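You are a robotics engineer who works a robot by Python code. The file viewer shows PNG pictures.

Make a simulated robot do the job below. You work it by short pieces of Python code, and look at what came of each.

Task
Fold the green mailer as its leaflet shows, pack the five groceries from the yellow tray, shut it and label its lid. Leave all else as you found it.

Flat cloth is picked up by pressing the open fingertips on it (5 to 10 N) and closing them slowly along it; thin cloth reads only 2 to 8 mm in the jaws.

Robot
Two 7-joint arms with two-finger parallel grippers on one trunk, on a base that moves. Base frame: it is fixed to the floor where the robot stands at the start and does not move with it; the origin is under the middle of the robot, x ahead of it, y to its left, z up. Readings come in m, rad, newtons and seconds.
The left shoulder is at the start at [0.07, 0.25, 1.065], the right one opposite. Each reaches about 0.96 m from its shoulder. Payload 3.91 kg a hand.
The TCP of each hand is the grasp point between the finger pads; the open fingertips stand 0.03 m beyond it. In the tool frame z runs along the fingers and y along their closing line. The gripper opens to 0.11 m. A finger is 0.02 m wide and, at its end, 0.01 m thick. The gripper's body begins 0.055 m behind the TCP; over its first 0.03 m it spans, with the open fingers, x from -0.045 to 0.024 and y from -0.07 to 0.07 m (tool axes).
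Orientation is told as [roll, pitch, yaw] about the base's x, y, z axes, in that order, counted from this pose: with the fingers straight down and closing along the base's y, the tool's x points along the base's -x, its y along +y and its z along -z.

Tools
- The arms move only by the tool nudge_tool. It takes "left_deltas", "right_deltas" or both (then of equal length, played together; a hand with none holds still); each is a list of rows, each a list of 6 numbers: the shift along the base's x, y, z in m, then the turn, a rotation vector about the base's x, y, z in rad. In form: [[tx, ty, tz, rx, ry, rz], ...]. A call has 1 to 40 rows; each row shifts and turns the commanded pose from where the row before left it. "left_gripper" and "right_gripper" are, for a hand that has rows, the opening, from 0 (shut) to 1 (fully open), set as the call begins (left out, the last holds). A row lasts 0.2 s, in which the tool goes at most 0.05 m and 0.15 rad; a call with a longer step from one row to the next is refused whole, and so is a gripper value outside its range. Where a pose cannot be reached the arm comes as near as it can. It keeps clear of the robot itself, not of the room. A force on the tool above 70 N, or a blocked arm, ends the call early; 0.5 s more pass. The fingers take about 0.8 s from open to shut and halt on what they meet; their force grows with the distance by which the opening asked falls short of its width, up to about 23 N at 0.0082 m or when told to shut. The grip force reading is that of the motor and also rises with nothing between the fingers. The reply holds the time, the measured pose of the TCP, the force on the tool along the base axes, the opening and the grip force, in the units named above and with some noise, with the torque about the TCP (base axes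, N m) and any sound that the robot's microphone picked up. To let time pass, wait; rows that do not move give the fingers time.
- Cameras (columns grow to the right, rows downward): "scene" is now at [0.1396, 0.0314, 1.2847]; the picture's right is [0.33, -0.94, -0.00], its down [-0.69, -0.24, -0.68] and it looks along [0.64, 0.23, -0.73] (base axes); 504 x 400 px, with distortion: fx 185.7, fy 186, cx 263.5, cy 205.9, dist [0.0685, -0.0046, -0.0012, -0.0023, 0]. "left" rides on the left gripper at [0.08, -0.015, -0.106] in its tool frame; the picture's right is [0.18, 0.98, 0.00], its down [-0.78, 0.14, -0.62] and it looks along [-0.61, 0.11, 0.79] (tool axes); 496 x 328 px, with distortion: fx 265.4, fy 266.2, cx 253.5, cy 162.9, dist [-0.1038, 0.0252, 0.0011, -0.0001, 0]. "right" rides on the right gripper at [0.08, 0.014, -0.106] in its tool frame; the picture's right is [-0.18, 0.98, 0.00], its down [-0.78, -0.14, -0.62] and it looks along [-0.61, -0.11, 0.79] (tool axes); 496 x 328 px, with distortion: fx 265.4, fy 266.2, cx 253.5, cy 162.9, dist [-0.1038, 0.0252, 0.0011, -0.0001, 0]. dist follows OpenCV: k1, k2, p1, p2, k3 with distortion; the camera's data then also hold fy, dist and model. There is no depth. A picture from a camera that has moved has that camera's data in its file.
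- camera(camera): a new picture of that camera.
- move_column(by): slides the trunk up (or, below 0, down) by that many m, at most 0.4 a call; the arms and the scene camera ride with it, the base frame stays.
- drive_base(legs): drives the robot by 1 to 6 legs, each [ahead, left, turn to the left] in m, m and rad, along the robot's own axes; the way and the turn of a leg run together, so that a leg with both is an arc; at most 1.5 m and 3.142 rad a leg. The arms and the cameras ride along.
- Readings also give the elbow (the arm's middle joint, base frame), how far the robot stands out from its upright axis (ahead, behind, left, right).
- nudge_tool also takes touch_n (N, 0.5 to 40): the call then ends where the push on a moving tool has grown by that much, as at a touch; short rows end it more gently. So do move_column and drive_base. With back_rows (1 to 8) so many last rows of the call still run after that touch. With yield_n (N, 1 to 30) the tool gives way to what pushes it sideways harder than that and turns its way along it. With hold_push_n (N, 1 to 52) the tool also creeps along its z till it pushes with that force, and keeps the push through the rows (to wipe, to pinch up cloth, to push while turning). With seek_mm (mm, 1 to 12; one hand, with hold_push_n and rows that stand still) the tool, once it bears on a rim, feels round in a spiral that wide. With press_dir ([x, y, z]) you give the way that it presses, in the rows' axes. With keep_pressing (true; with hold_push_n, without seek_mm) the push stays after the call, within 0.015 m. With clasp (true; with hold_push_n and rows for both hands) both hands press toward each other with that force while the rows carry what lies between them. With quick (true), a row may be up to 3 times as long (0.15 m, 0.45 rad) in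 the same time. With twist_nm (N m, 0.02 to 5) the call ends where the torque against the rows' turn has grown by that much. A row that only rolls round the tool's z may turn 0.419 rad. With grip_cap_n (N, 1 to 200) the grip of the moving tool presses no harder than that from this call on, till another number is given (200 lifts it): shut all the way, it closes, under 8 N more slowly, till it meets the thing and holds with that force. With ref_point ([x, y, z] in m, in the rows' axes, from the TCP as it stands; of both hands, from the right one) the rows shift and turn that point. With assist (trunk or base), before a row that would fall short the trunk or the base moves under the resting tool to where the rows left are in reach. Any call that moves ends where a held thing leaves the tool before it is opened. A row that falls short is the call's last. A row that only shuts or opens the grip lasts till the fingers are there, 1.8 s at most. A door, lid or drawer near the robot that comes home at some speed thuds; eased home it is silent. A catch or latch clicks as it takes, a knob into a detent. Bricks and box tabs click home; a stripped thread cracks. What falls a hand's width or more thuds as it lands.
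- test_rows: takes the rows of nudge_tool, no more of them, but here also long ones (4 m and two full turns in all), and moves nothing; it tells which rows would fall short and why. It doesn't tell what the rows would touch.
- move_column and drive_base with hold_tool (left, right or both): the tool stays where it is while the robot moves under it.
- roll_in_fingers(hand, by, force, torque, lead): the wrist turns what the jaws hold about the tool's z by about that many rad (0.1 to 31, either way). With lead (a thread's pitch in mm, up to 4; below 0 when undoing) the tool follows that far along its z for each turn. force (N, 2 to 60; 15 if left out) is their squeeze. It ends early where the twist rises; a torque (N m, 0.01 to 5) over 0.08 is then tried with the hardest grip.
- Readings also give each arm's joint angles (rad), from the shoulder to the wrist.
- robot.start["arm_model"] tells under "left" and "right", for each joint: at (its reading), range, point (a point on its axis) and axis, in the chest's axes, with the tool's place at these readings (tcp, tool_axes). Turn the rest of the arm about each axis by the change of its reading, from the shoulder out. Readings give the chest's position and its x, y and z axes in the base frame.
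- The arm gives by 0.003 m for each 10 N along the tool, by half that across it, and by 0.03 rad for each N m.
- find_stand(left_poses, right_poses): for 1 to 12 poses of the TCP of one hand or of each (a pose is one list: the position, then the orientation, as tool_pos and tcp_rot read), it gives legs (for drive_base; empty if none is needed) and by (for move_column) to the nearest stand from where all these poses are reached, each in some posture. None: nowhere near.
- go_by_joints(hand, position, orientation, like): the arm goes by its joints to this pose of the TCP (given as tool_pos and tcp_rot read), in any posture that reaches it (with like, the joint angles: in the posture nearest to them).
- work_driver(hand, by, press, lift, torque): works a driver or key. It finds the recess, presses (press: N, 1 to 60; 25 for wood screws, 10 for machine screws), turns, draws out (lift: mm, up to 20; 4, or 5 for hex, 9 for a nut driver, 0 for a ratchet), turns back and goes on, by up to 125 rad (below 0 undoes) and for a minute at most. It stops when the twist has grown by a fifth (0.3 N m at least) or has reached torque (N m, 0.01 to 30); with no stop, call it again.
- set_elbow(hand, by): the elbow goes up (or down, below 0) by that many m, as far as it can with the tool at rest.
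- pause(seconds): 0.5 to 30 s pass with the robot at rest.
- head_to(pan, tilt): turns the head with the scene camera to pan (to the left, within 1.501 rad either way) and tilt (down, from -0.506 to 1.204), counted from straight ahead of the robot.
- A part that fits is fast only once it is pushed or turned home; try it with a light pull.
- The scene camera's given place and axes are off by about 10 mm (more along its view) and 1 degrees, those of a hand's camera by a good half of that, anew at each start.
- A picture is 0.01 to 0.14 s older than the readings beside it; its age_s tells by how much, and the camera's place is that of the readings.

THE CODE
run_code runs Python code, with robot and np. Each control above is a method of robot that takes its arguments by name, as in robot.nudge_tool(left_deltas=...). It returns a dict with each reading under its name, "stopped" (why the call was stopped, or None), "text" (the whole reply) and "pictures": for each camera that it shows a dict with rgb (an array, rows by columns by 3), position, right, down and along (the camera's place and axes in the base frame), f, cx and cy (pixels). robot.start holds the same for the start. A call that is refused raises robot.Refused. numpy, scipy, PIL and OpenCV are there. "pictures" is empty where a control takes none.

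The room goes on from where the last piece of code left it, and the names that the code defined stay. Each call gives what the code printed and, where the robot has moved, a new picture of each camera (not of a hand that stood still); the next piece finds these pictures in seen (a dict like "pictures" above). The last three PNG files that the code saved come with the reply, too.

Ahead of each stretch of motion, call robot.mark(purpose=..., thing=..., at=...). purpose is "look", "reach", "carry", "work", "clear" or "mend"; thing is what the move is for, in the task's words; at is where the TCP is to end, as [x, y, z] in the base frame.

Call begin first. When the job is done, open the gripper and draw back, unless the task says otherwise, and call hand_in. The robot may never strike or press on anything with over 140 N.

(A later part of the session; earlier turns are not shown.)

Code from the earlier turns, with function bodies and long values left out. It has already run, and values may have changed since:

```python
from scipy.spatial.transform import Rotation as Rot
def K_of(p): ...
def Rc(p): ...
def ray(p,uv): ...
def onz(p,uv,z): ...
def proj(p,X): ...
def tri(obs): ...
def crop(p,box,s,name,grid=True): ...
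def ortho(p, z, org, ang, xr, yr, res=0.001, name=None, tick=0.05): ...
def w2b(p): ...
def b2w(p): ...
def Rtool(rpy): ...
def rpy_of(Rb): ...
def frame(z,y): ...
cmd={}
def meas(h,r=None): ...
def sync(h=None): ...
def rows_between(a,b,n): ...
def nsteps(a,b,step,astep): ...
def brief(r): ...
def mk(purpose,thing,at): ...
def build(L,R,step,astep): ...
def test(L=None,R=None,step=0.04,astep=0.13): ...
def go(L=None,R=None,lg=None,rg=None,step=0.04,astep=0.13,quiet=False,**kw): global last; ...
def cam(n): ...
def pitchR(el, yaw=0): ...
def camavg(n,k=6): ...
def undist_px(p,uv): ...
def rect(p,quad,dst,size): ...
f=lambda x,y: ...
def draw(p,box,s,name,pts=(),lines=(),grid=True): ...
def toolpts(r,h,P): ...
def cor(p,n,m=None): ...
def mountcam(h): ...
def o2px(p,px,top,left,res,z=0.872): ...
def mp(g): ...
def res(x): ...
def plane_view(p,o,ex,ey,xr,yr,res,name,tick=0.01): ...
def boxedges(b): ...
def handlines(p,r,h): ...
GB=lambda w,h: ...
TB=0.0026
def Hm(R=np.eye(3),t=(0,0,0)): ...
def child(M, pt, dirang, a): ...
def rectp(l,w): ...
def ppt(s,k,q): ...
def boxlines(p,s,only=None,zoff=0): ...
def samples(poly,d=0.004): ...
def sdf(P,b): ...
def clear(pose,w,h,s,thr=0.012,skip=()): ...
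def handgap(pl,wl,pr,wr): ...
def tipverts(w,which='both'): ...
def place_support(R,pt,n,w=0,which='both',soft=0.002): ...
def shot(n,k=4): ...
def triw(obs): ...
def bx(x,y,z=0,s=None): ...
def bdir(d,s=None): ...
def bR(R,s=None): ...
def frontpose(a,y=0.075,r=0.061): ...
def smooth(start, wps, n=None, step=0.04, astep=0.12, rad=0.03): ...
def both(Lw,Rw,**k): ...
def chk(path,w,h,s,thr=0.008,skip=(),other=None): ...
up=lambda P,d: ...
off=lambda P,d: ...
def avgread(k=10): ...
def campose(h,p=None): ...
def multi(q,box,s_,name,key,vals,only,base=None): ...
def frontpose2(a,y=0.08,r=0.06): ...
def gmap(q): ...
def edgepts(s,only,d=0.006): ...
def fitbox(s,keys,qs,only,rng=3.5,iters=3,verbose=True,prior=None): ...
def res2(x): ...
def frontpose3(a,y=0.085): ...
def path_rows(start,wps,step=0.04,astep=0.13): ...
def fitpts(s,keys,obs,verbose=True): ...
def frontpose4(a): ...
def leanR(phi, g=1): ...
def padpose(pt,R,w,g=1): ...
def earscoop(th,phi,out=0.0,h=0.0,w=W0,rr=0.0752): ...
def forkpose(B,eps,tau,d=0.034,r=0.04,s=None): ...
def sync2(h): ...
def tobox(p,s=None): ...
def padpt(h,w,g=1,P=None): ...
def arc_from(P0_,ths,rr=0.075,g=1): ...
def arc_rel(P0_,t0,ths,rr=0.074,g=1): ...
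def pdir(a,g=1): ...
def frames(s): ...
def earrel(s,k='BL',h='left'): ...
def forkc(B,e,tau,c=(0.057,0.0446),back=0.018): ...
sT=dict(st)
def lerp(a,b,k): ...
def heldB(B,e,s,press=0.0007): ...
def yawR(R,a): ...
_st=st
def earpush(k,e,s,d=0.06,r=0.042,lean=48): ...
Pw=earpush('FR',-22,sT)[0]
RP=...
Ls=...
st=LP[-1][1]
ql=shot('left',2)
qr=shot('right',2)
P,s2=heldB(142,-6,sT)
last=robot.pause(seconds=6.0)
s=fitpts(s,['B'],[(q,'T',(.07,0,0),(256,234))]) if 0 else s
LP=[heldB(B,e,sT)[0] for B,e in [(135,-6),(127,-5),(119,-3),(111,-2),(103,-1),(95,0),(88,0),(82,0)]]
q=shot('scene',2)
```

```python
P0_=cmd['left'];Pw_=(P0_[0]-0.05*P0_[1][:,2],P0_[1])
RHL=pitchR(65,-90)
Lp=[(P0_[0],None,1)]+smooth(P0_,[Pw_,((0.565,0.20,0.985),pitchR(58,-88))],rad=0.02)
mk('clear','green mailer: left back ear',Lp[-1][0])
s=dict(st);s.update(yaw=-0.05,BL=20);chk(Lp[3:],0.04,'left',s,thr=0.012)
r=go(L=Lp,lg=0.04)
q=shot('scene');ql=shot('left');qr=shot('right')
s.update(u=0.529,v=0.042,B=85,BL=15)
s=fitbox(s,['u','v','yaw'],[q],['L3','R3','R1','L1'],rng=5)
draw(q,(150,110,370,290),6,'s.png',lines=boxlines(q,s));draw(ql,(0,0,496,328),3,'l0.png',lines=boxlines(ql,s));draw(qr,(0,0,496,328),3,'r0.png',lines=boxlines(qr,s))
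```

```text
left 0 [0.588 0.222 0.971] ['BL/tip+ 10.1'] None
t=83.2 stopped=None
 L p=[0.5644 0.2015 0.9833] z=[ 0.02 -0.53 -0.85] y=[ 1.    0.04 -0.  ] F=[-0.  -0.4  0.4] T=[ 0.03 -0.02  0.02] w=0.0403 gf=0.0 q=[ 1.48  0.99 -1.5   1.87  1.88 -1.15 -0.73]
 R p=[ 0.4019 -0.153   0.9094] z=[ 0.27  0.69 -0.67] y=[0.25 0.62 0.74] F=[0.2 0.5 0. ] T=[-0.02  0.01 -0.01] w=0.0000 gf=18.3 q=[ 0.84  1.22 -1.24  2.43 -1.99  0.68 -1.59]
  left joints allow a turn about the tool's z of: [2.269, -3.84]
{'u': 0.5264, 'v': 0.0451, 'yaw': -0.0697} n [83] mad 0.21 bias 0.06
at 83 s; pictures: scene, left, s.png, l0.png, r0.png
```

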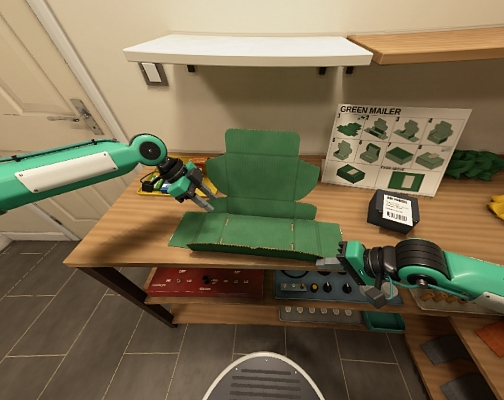

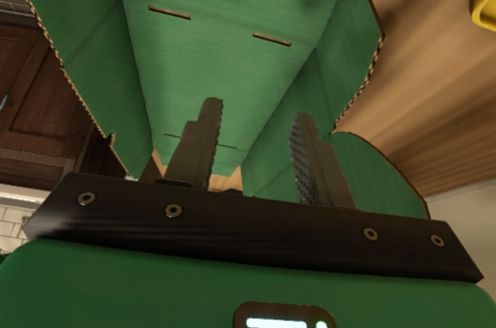

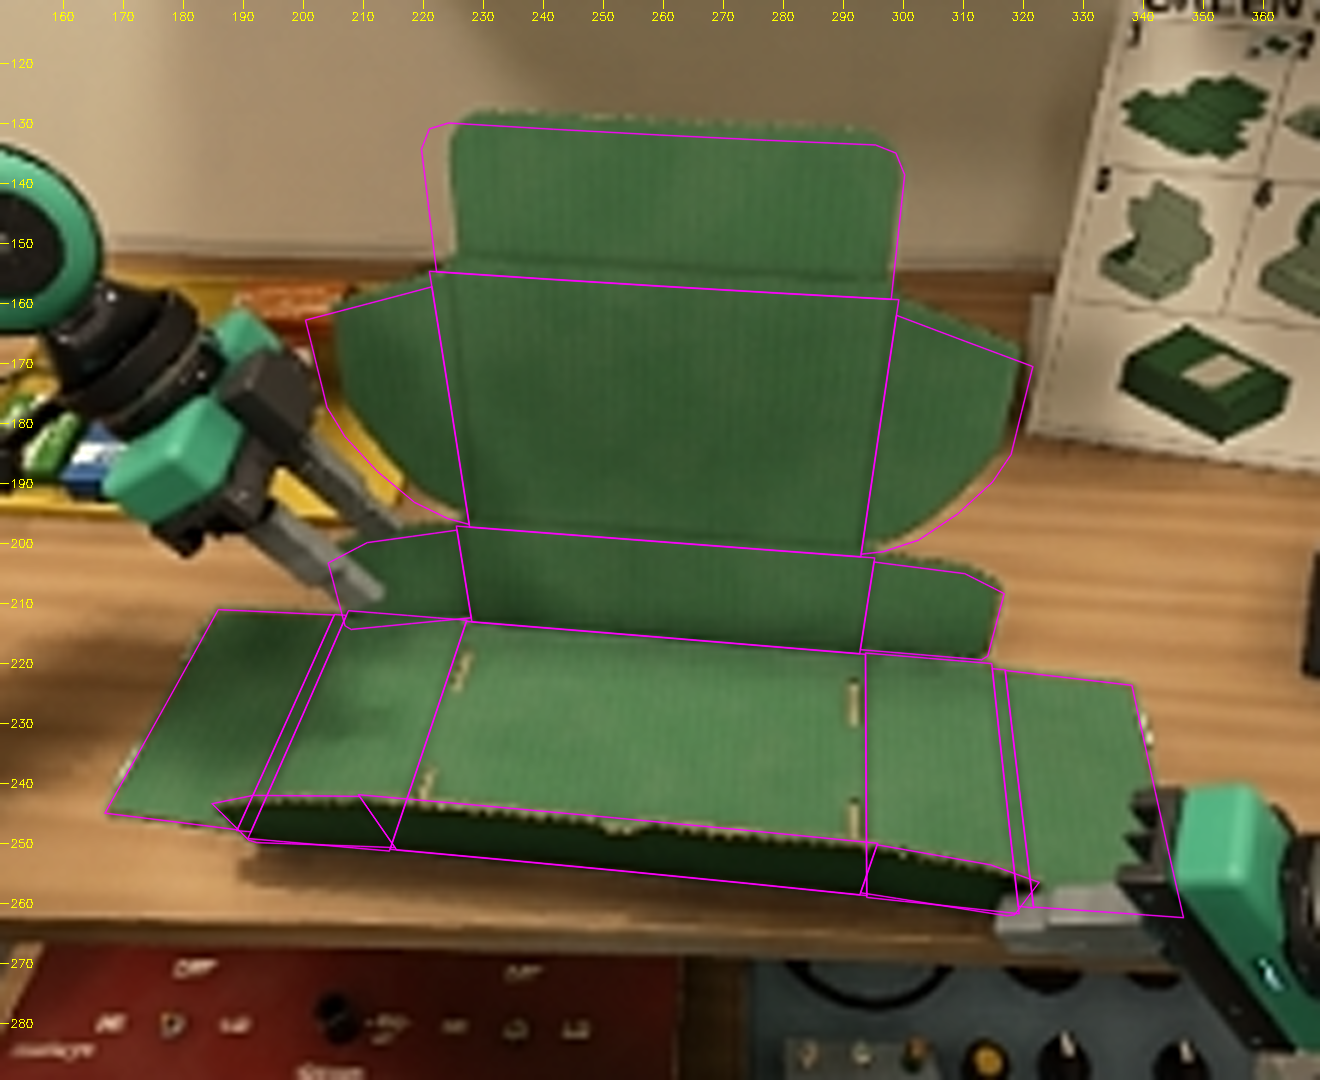

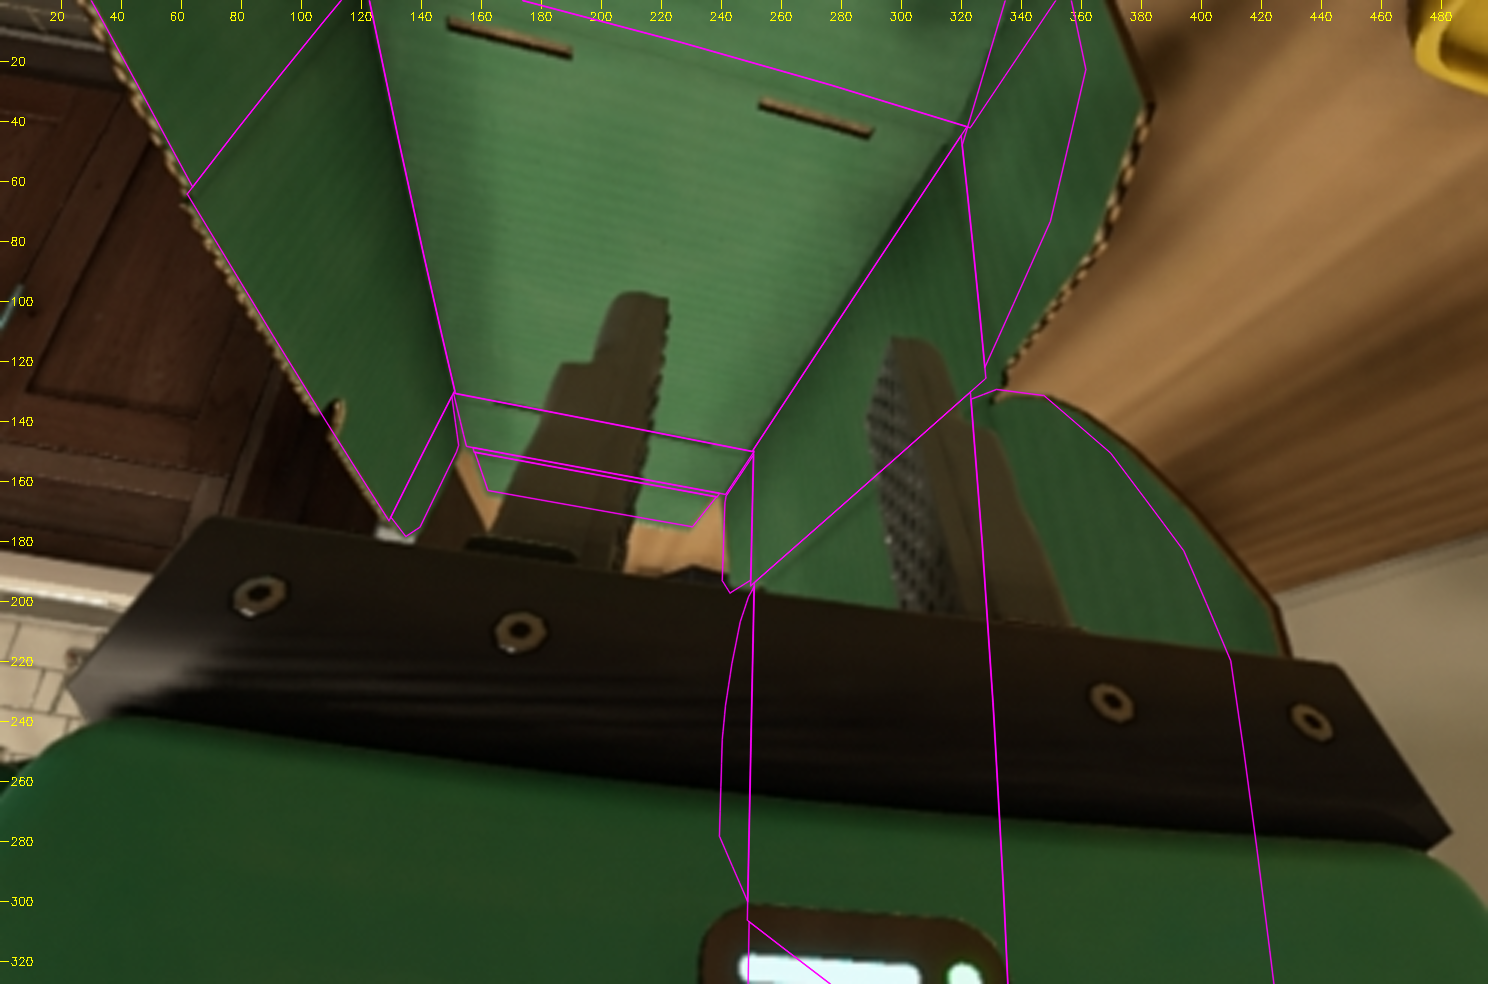

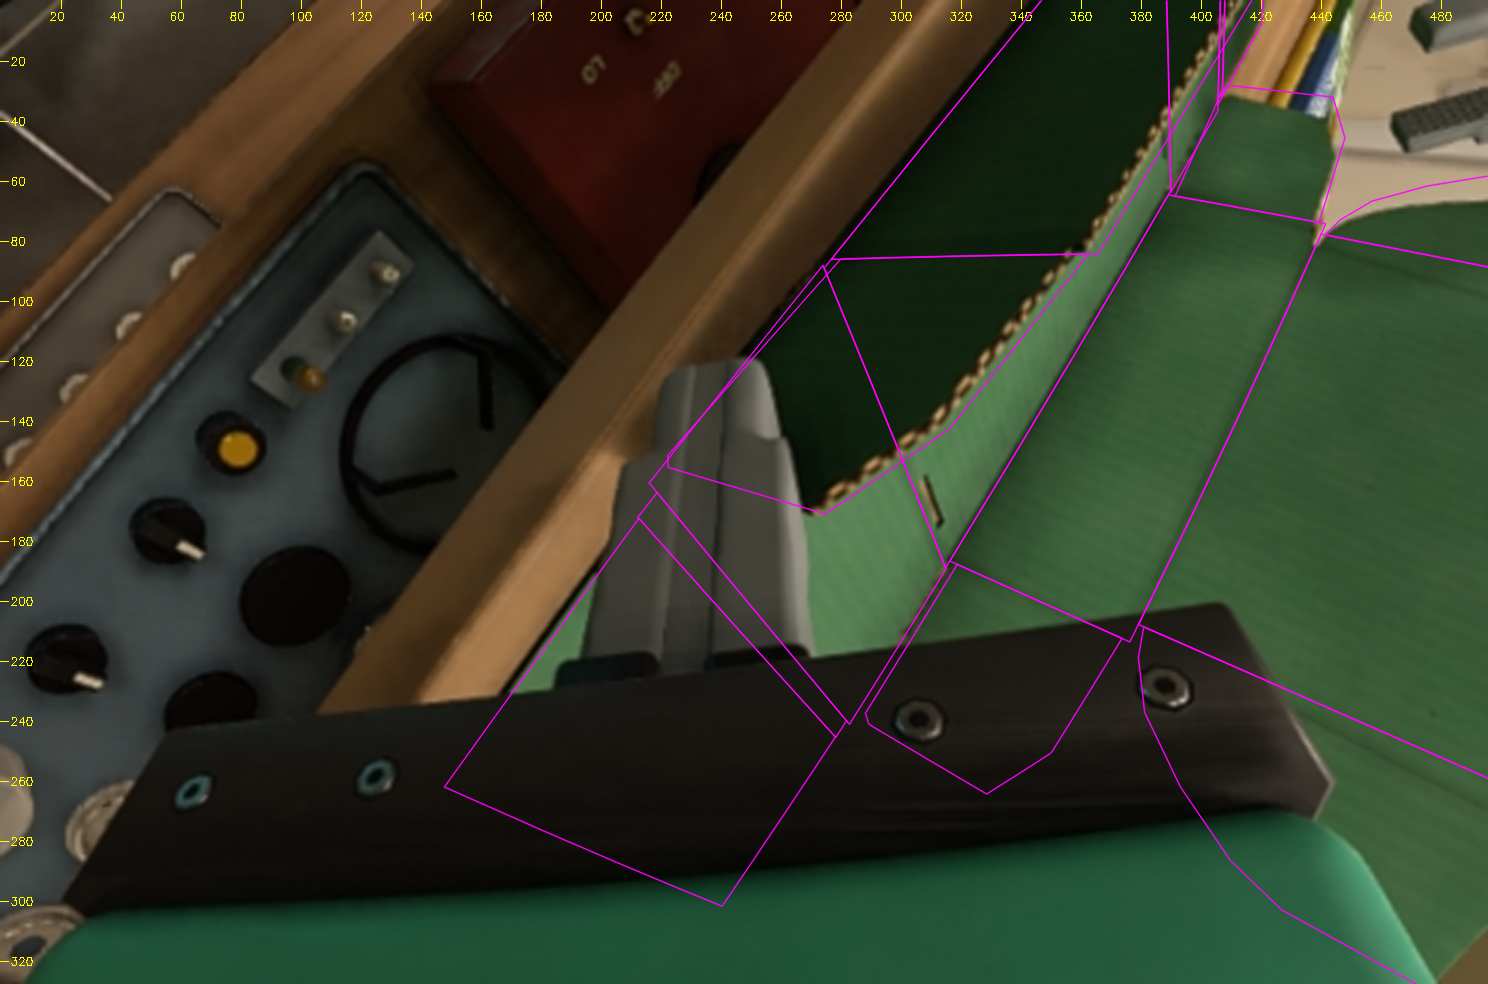

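```python
s=fitbox(s,['u','v','yaw'],[q,qr],['L3','R3','R1','L1'],rng=3)
obs=[(q,'lid',(.157,.109,0),(226,152.5)),(q,'lid',(.157,-.109,0),(298,156.5)),(q,'DL',(.068,-.126,0),(205,159.5)),(q,'DR',(.068,.126,0),(319.5,167.5)),(ql,'B',(.076,.1125,0),(330,132.5)),(ql,'BL',(.075,-.057,0),(383,35)),(ql,'BL',(.051,-.0695,0),(367,80)),(ql,'F',(.075,-.1203,0),(61.5,64)),(qr,'FR',(.075,-.057,0),(271,171)),(q,'BR',(.075,.057,0),(317,207))]
s=fitpts(s,['B','lid','BL','F','FR','BR'],obs);st=s;st['FL']=-3
sync2('left');sync2('right')
RHL=bR(pitchR(68,-90));WH=0.09
holdL=(place_support(RHL,bx(0.0,0.03,TB/2),(0,0,-1),w=WH),RHL)
Lp=smooth(cmd['left'],[(holdL[0]+[0,0.02,0.06],RHL),up(holdL,0.004)],rad=0.03)
chk(Lp,WH,'left',st,thr=0.012)
EA=[0,15,32,50,68,86,104,120,131,138]
for k in('FR','BR'):
    for e in EA:
        P,s2=earpush(k,e,st);print(k,e,P[0].round(3),clear(P,0,'right',s2,thr=0.012),handgap(holdL,WH,P,0)[0],clear(holdL,WH,'left',s2,skip=['base'],thr=0.015)[:-1])
test(L=Lp,R=[earpush('FR',e,st)[0] for e in EA]);
```

```text
{'u': 0.5262, 'v': 0.0452, 'yaw': -0.0697} n [89, 15] mad 0.23 bias -0.02
{'B': 77.927, 'lid': 0.4597, 'BL': 11.3422, 'F': 79.0087, 'FR': -3.6313, 'BR': -0.1307} [-1.3 -1.3 -0.4 -1.1 -1.9  0.1  1.  -0.6  3.5 -1.7 -0.5 -6.6  0.9 -2.8 -0.2 -0.2  2.7 -1.8 -0.5  0.1]
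left 4 [0.528 0.078 0.897] ['base/tip- 4.3', 'table/tip+ 6.6'] None
FR 0 [ 0.403 -0.148  0.916] ['FR/tip+ 0.3'] 0.193 []
FR 15 [ 0.419 -0.149  0.919] ['FR/tip+ 0.3'] 0.19 []
FR 32 [ 0.437 -0.145  0.921] ['FR/tip+ 0.6'] 0.183 []
FR 50 [ 0.454 -0.136  0.924] ['FR/tip+ 0.7'] 0.173 []
FR 68 [ 0.468 -0.122  0.926] ['FR/tip+ 0.9'] 0.159 []
FR 86 [ 0.485 -0.107  0.927] ['FR/tip+ -0.2'] 0.144 []
FR 104 [ 0.494 -0.089  0.927] ['FR/tip+ 0.6'] 0.127 []
FR 120 [ 0.491 -0.072  0.926] ['FR/tip+ 0.6'] 0.112 []
FR 131 [ 0.486 -0.062  0.926] ['FR/tip+ 0.8'] 0.102 []
FR 138 [ 0.482 -0.056  0.925] ['FR/tip+ 0.8'] 0.097 []
BR 0 [ 0.622 -0.163  0.916] ['BR/tip+ 0.5'] 0.194 []
BR 15 [ 0.606 -0.162  0.919] ['BR/tip+ 0.1'] 0.191 []
BR 32 [ 0.589 -0.156  0.922] ['BR/tip+ -0.1'] 0.184 []
BR 50 [ 0.574 -0.144  0.925] ['BR/tip+ -0.1'] 0.173 []
BR 68 [ 0.561 -0.129  0.927] ['BR/tip+ 0.2'] 0.16 []
BR 86 [ 0.547 -0.111  0.928] ['BR/tip+ -0.1'] 0.144 []
BR 104 [ 0.541 -0.092  0.928] ['BR/tip+ -0.3'] 0.127 []
BR 120 [ 0.546 -0.076  0.927] ['BR/tip+ 0.2'] 0.112 []
BR 131 [ 0.552 -0.066  0.926] ['BR/tip+ 0.6'] 0.102 []
BR 138 [ 0.557 -0.061  0.926] ['BR/tip+ 0.8'] 0.097 []
10 rows: every row is in reach
at 83 s; pictures: scene
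```

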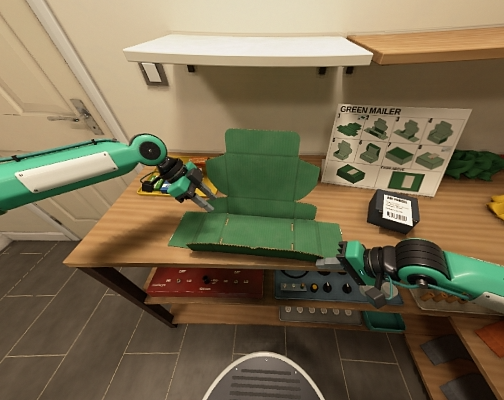

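```python
mk('reach','green mailer: hold its base down',holdL[0])
go(L=Lp,lg=WH,quiet=True)
r=go(L=[(cmd['left'][0],None,3)],hold_push_n=16,press_dir=[0,0,-1],keep_pressing=True)
holdL=meas('left')
path=[earpush('FR',e,st)[0] for e in EA[1:]]
mk('work','green mailer: fold the front right ear in',path[-1][0])
r=go(R=path);last=robot.pause(seconds=4.0);brief(last)
st['FR']=138
q=shot('scene',2);ql=shot('left',2);qr=shot('right',2)
draw(q,(150,150,370,290),6,'s.png',lines=boxlines(q,st));draw(ql,(0,0,496,328),3,'l0.png',lines=boxlines(ql,st));draw(qr,(0,0,496,328),3,'r0.png',lines=boxlines(qr,st))
```

```text
t=86.4 stopped=None
 L p=[0.5293 0.0767 0.8942] z=[-0.03 -0.38 -0.92] y=[ 1.   -0.07  0.  ] F=[-2.4  3.  18.6] T=[0.06 0.18 0.03] w=0.0898 gf=0.4 q=[ 1.43  0.69 -1.64  1.9   1.59 -1.1  -0.47]
 R p=[ 0.4012 -0.1534  0.9091] z=[ 0.28  0.69 -0.67] y=[0.25 0.62 0.74] F=[-0.   0.6  0.5] T=[-0.01 -0.02 -0.03] w=0.0000 gf=17.9 q=[ 0.84  1.22 -1.24  2.43 -1.98  0.68 -1.59]
  left_mean force: [-0.53, 0.29, 10.87]
  right_mean force: [0.23, 0.25, 0.05]
  left joints allow a turn about the tool's z of: [2.443, -3.491]
t=89.1 stopped=None
 L p=[0.5293 0.0767 0.8943] z=[-0.03 -0.38 -0.92] y=[ 1.   -0.07  0.  ] F=[-1.1  0.9 15.6] T=[0.04 0.16 0.  ] w=0.0898 gf=0.0 q=[ 1.43  0.69 -1.64  1.9   1.58 -1.1  -0.47]
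 R p=[ 0.4832 -0.0577  0.9256] z=[ 0.05  0.74 -0.67] y=[0.06 0.67 0.74] F=[ 0.1 -0.2  0.8] T=[ 0.05 -0.01  0.  ] w=0.0000 gf=18.1 q=[ 1.03  0.83 -1.25  2.1  -1.63  0.88 -1.97]
  right joints allow a turn about the tool's z of: [4.887, -1.047]
t=93.1 stopped=None
 L p=[0.5293 0.0767 0.8943] z=[-0.03 -0.38 -0.92] y=[ 1.   -0.07  0.  ] F=[-1.5  1.2 14.8] T=[0.01 0.15 0.01] w=0.0898 gf=0.0 q=[ 1.43  0.69 -1.65  1.9   1.58 -1.1  -0.47]
 R p=[ 0.4831 -0.0578  0.9256] z=[ 0.05  0.74 -0.67] y=[0.06 0.67 0.74] F=[-0.2 -1.1 -0.3] T=[ 0.02  0.01 -0.01] w=0.0000 gf=18.1 q=[ 1.03  0.83 -1.25  2.1  -1.63  0.88 -1.96]
  left_mean force: [-2.18, 0.87, 15.39]
  right_mean force: [0.21, -0.56, 0.16]
at 93 s; pictures: scene, right, left, s.png, l0.png, r0.png
```

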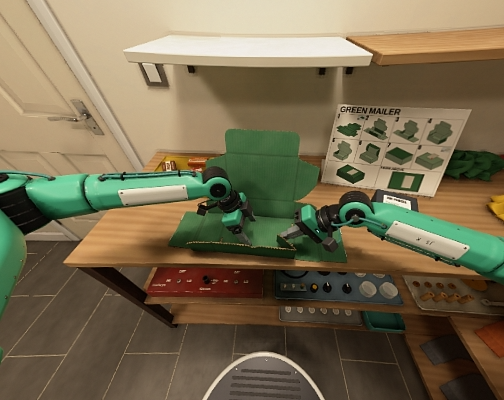

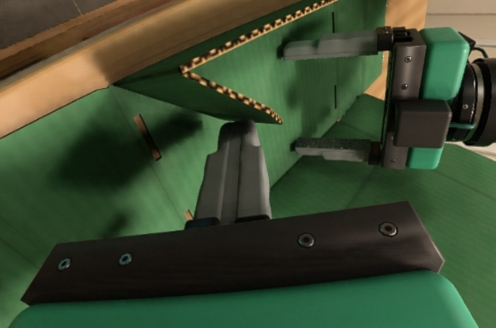

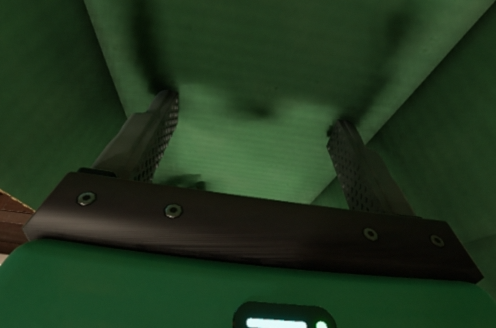

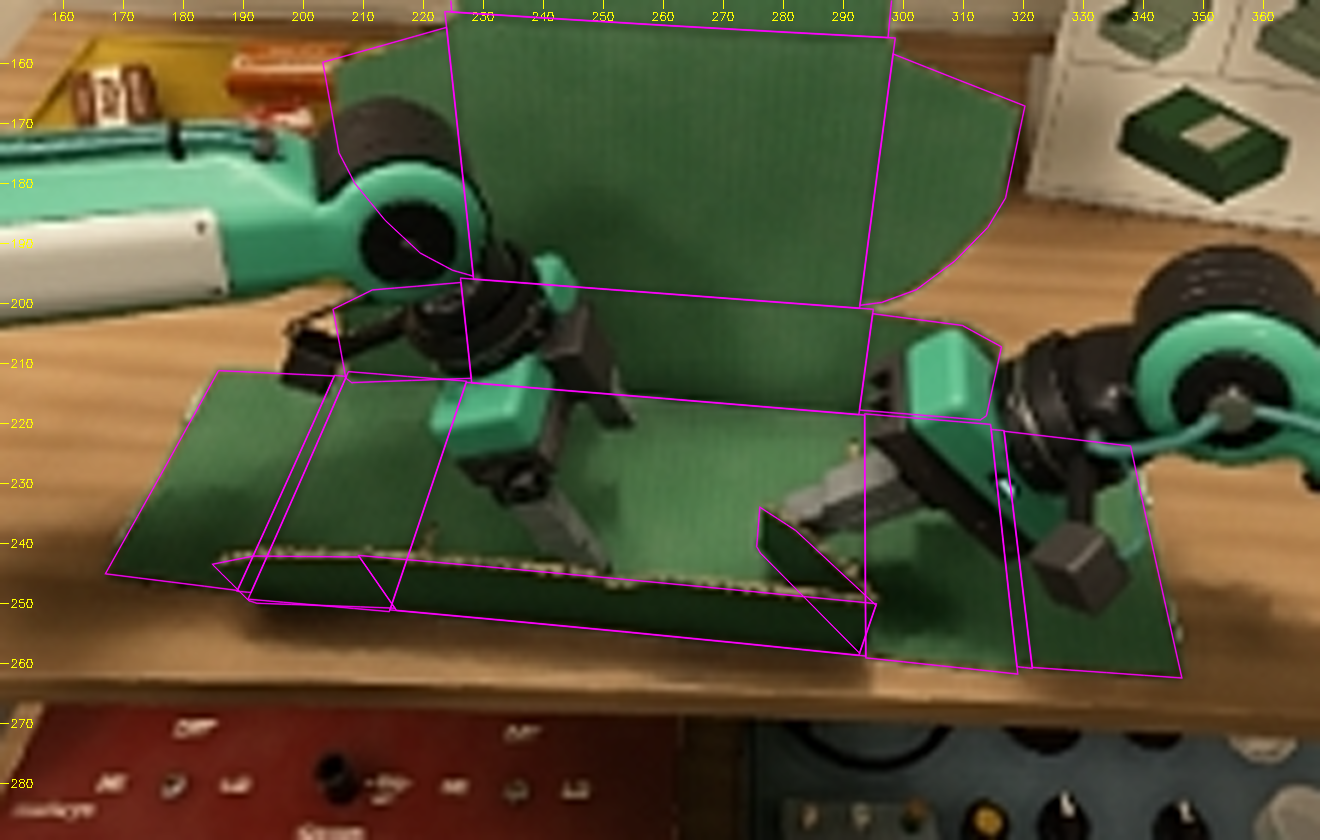

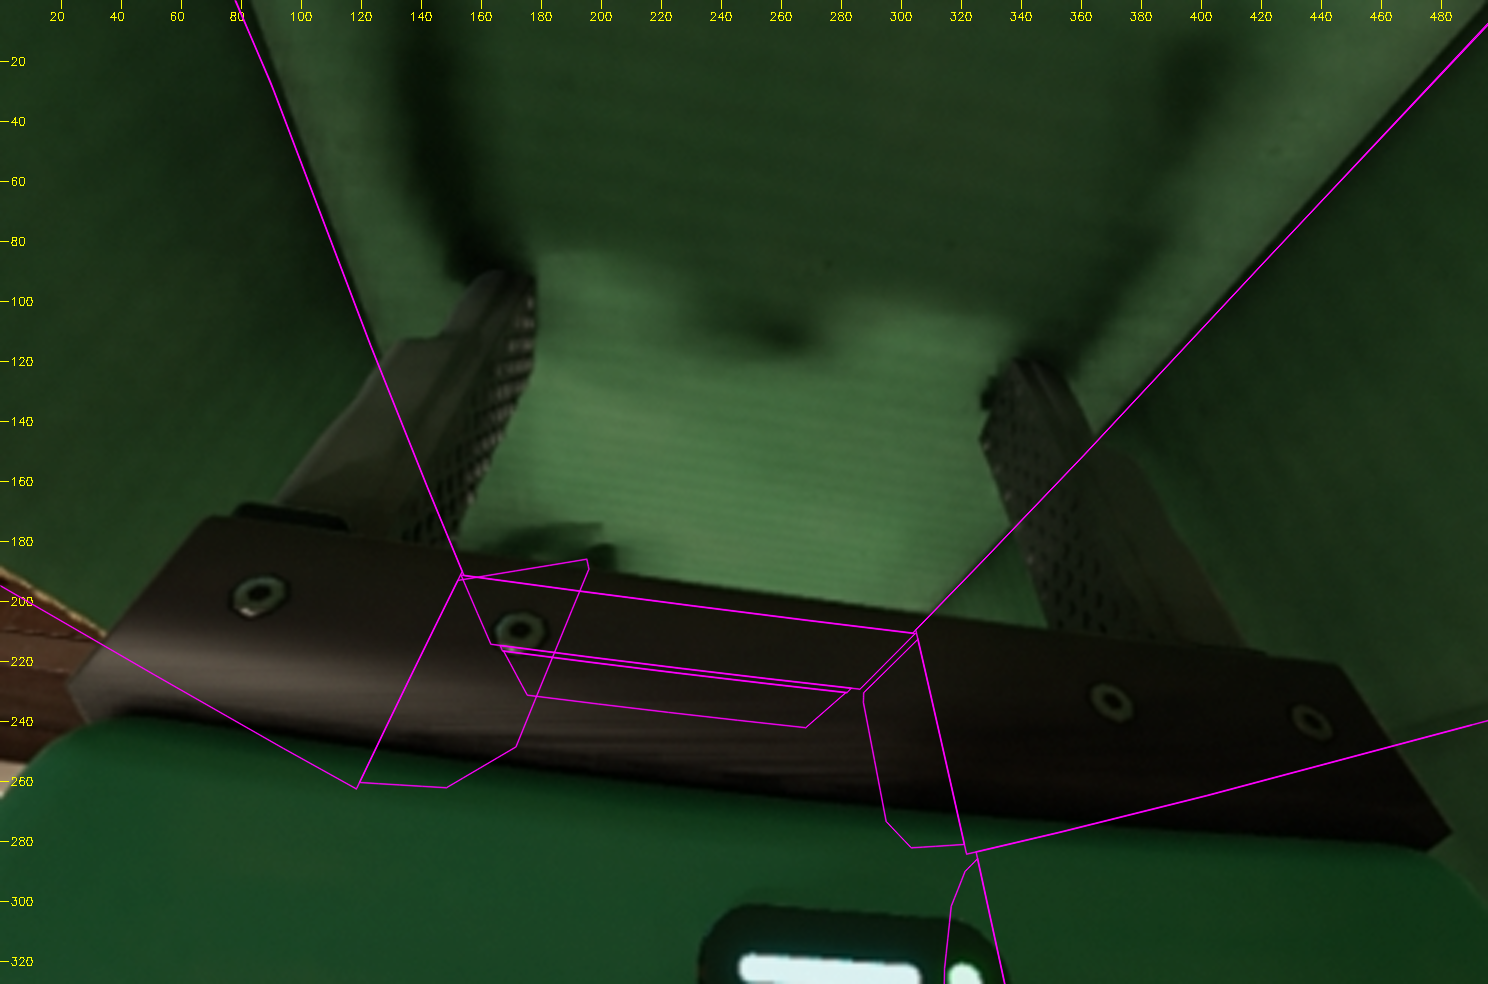

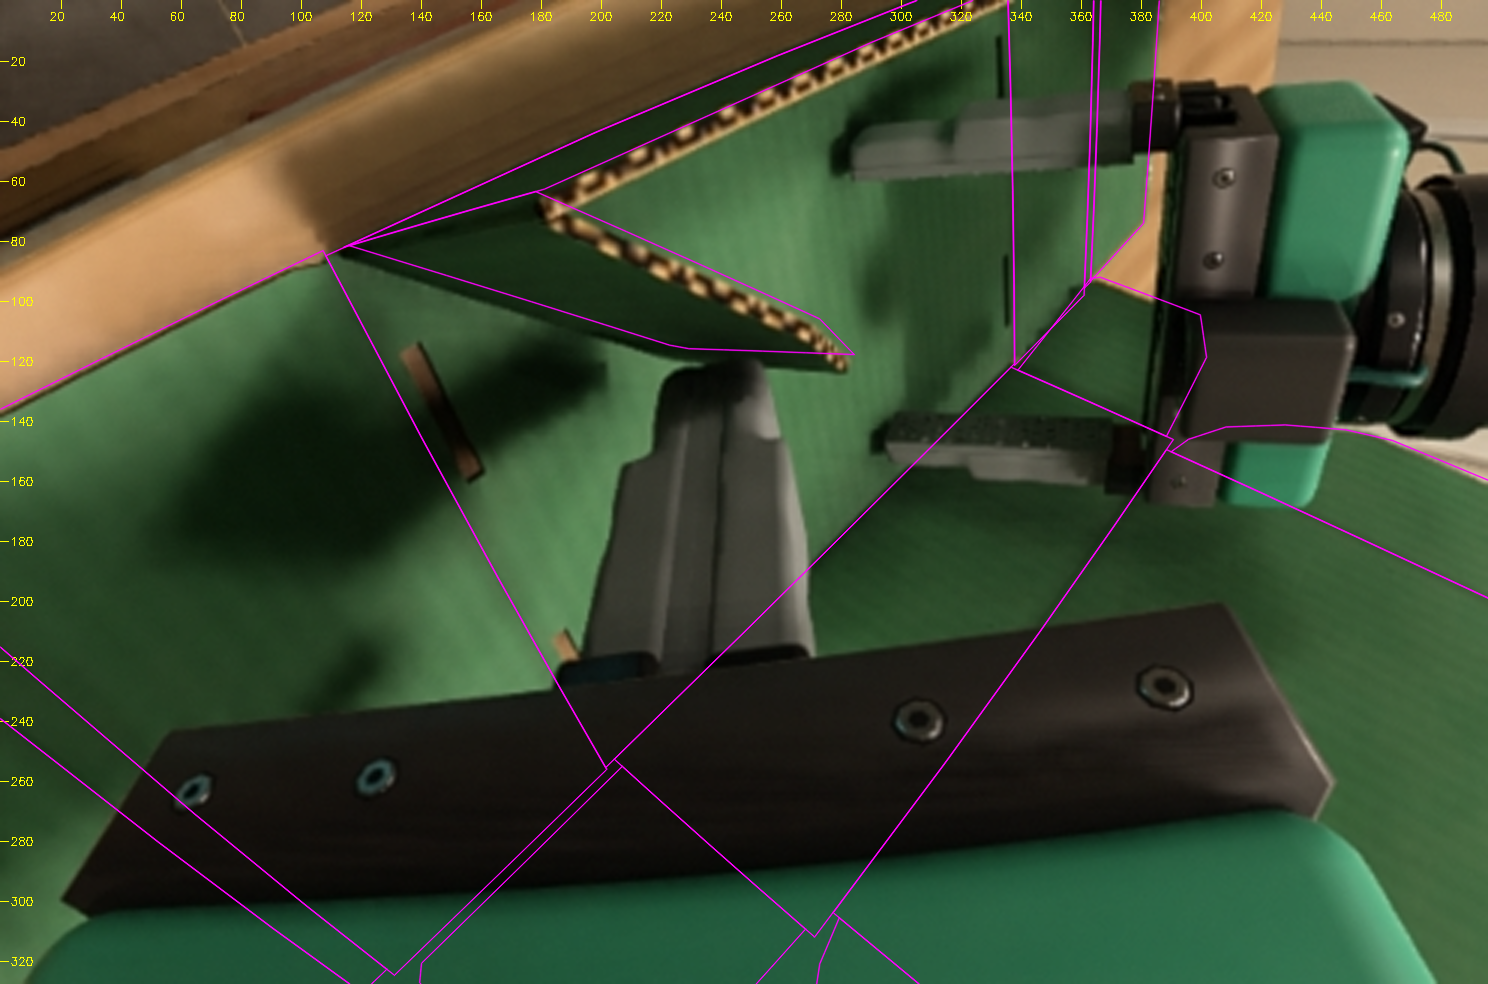

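```python
st['FR']=76
e1=earpush('FR',110,st)[0];e2=earpush('FR',72,st)[0];b0=earpush('BR',-14,st)[0]
mid=(b0[0]+bdir((-0.045,-0.045,0)),b0[1]);mid2=(b0[0]+bdir((0.004,-0.035,0)),b0[1])
Rp=smooth(cmd['right'],[e1[:2],e2[:2],mid,mid2,b0[:2]],step=0.035,rad=0.025)
chk(Rp[3:],0,'right',st,thr=0.01)
path=[earpush('BR',e,st)[0] for e in [2,18,35,52,69,86,104,120,132,140]]
t=test(R=Rp+path)
mk('reach','green mailer: back right ear',b0[0])
go(R=Rp,quiet=True)
mk('work','green mailer: fold the back right ear in',path[-1][0])
r=go(R=path);last=robot.pause(seconds=4.0);brief(last)
st['BR']=138
q=shot('scene',2);qr=shot('right',2)
draw(q,(150,150,370,290),6,'s.png',lines=boxlines(q,st));draw(qr,(0,0,496,328),3,'r0.png',lines=boxlines(qr,st))
```

```text
20 rows: every row is in reach
t=97.9 stopped=None
 L p=[0.5294 0.0766 0.8943] z=[-0.03 -0.38 -0.92] y=[ 1.   -0.07  0.  ] F=[-0.7  1.3 15.5] T=[ 0.04  0.18 -0.01] w=0.0898 gf=0.2 q=[ 1.43  0.69 -1.64  1.9   1.58 -1.1  -0.47]
 R p=[ 0.5604 -0.0585  0.9246] z=[ 0.05  0.74 -0.67] y=[0.05 0.67 0.74] F=[-0.4 -1.4  1.5] T=[0. 0. 0.] w=0.0000 gf=18.5 q=[ 1.09  0.75 -1.24  1.86 -1.48  0.92 -2.16]
  right joints allow a turn about the tool's z of: [5.236, -0.698]
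t=101.9 stopped=None
 L p=[0.5294 0.0766 0.8943] z=[-0.03 -0.38 -0.92] y=[ 1.   -0.07  0.  ] F=[-2.7  1.3 15.1] T=[ 0.03  0.18 -0.03] w=0.0898 gf=0.6 q=[ 1.43  0.69 -1.64  1.9   1.58 -1.1  -0.47]
 R p=[ 0.5603 -0.0587  0.9248] z=[ 0.05  0.74 -0.67] y=[0.05 0.67 0.74] F=[-0.4 -0.4  0.4] T=[ 0.03 -0.03  0.  ] w=0.0000 gf=17.9 q=[ 1.09  0.75 -1.24  1.86 -1.48  0.92 -2.16]
  left_mean force: [-1.95, 0.43, 15.18]
  right_mean force: [0.09, -0.59, 0.47]
at 102 s; pictures: scene, right, s.png, r0.png
```

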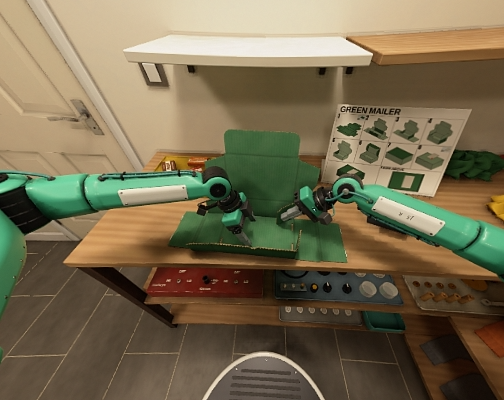

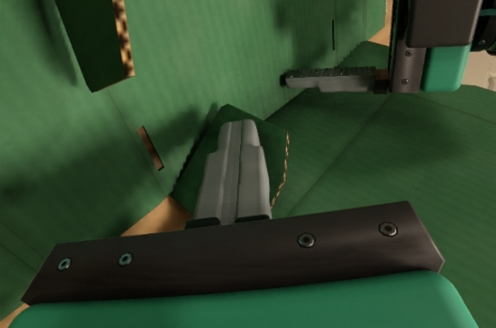

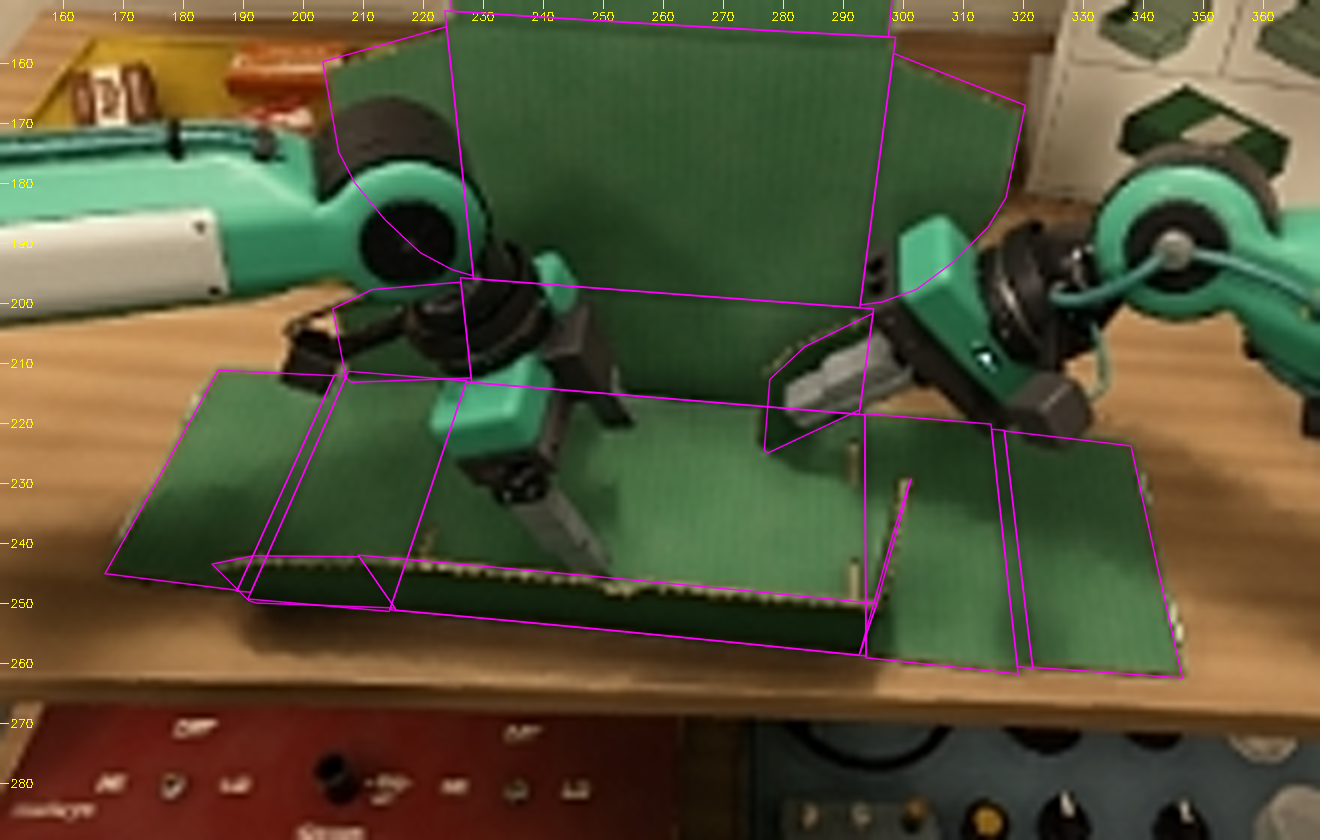

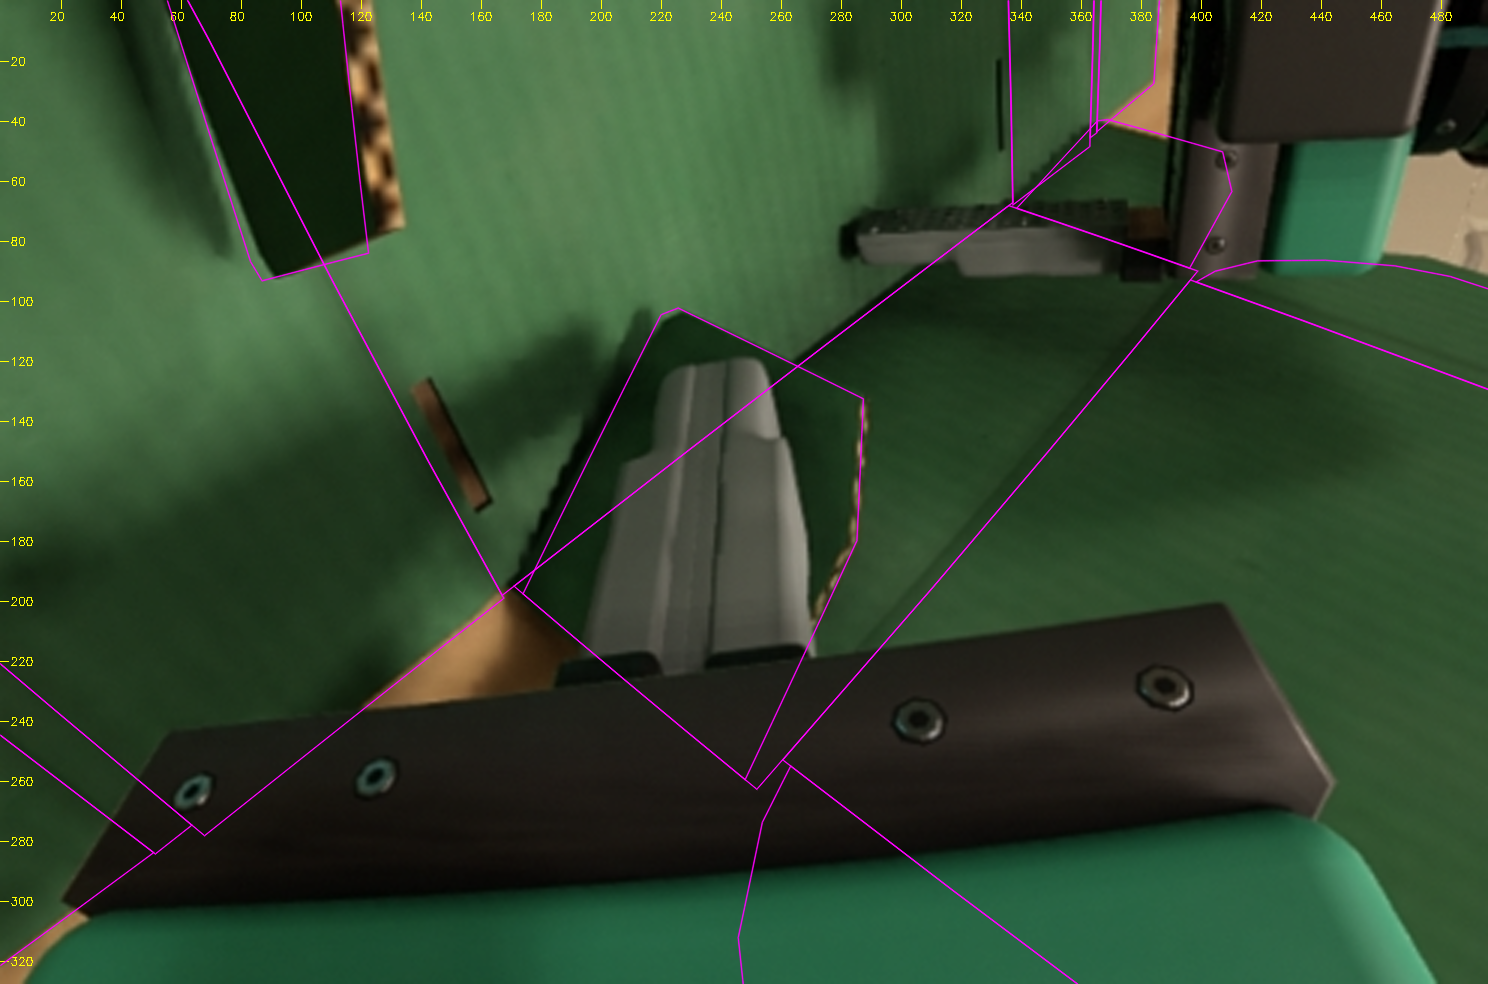

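```python
st['FR']=77;st['BR']=77;st['BL']=6
RHR=bR(pitchR(88));WR=0.06
holdR=(place_support(RHR,bx(0.0,-0.058,TB/2),(0,0,-1),w=WR),RHR)
rel=[earpush('BR',e,st)[0] for e in [122,100,78,64]]
Rw=[(rel[-1][0]+[0,0,0.055],leanR(32,-1)),(holdR[0]+[0,-0.015,0.10],leanR(8,-1)),up(holdR,0.05),up(holdR,0.004)]
b0=earpush('BL',-10,st)[0]
Lw=[(cmd['left'][0]+[0,0.03,0.05],bR(pitchR(62,-80))),(bx(0.0,0.20,0.085),yawR(leanR(35),-35)),(b0[0]+bdir((-0.045,0.042,0.005)),b0[1]),(b0[0]+bdir((0.004,0.035,0)),b0[1]),b0[:2]]
n=max(len(smooth(cmd['left'],Lw)),len(smooth(rel[-1],Rw)))
Lp=smooth(cmd['left'],Lw,n=n,rad=0.03);Rp=smooth(rel[-1],Rw,n=n,rad=0.03)
for i,(P,Q) in enumerate(zip(Lp,Rp)):
    print(i,P[0].round(3),clear(P,0.09 if i<2 else 0.04 if i<3 else 0,'left',st,thr=0.012),clear(Q,WR,'right',st,thr=0.012),handgap(P,0.05,Q,WR)[0])
pathBL=[earpush('BL',e,st)[0] for e in [6,20,36,52,69,86,104,120,132,140]]
test(L=[(cmd['left'][0],None,4)]+Lp+pathBL,R=rel+Rp);
print([handgap(P,0,holdR,WR)[0] for P in pathBL])
```

```text
0 [0.529 0.093 0.922] [] ['BR/tip+ -1.9'] 0.161
1 [0.53  0.109 0.94 ] [] ['BR/tip+ 6.0'] 0.176
2 [0.531 0.125 0.944] [] [] 0.19
3 [0.532 0.14  0.944] [] [] 0.203
4 [0.533 0.156 0.945] [] [] 0.21
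5 [0.534 0.171 0.945] [] [] 0.212
6 [0.536 0.187 0.945] [] [] 0.209
7 [0.537 0.202 0.945] [] [] 0.205
8 [0.538 0.218 0.945] [] [] 0.202
9 [0.54  0.233 0.945] [] [] 0.2
10 [0.55  0.247 0.942] [] [] 0.199
11 [0.573 0.26  0.934] [] [] 0.202
12 [0.6   0.272 0.926] [] [] 0.21
13 [0.63  0.277 0.919] [] [] 0.214
14 [0.661 0.267 0.915] [] [] 0.211
15 [0.66  0.235 0.915] [] ['base/tip- 4.0', 'table/tip+ 6.6'] 0.179
30 rows: every row is in reach
[0.194, 0.187, 0.176, 0.163, 0.147, 0.13, 0.112, 0.097, 0.087, 0.081]
at 102 s; pictures: scene
```

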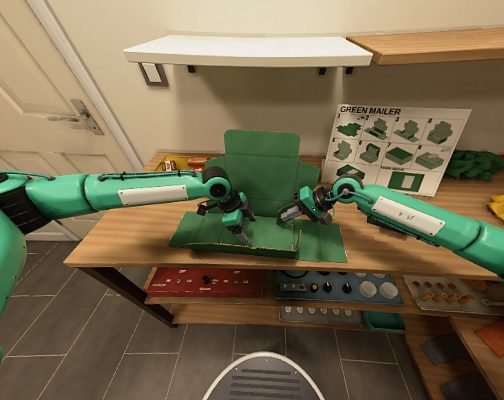

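```python
rel=[earpush('BR',e,st)[0] for e in [122,100,78,60]]
Rw=[(rel[-1][0]+[0,-0.012,0.06],leanR(36,-1)),(holdR[0]+[0,-0.015,0.10],leanR(8,-1)),up(holdR,0.05),up(holdR,0.004)]
Rp=smooth(rel[-1],Rw,n=n,rad=0.03);chk(Rp,WR,'right',st,thr=0.006)
mk('clear','green mailer: back right ear',rel[-1][0])
go(R=rel,quiet=True)
mk('reach','green mailer: base and back left ear',b0[0])
go(L=Lp,R=Rp,lg=0,rg=WR,quiet=True)
r=go(R=[(cmd['right'][0],None,3)],hold_push_n=18,press_dir=[0,0,-1],keep_pressing=True)
holdR=meas('right');sync2('left')
q=shot('scene');ql=shot('left');qr=shot('right')
st=fitbox(st,['u','v','yaw'],[q,ql],['L3','R3','R1','L1'],rng=3)
draw(q,(150,150,370,290),6,'s.png',lines=boxlines(q,st));draw(ql,(0,0,496,328),3,'l0.png',lines=boxlines(ql,st))
```

```text
right 0 [ 0.567 -0.139  0.94 ] ['BR/tip+ 5.1'] None
right 15 [ 0.523 -0.013  0.896] ['base/tip- 4.0'] None
t=109.1 stopped=None
 L p=[0.657 0.236 0.907] z=[-0.34 -0.67 -0.67] y=[ 0.3   0.6  -0.75] F=[ 0.2 -0.4  0. ] T=[ 0.01 -0.03 -0.05] w=0.0000 gf=17.9 q=[ 1.38  0.72 -1.57  1.15  2.33 -1.47 -0.15]
 R p=[ 0.5247 -0.0145  0.8931] z=[ 0.04 -0.   -1.  ] y=[ 0.07  1.   -0.  ] F=[-1.  -1.9 18. ] T=[-0.08  0.2  -0.04] w=0.0598 gf=0.0 q=[ 1.41  0.38 -1.59  1.81 -1.78  1.53 -1.64]
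  left_mean force: [0.06, 0.0, 0.17]
  right_mean force: [0.35, -0.53, 11.39]
  right joints allow a turn about the tool's z of: [4.887, -1.396]
{'u': 0.5262, 'v': 0.0451, 'yaw': -0.0614} n [124, 21] mad 0.21 bias -0.03
at 109 s; pictures: scene, right, left, s.png, l0.png
```

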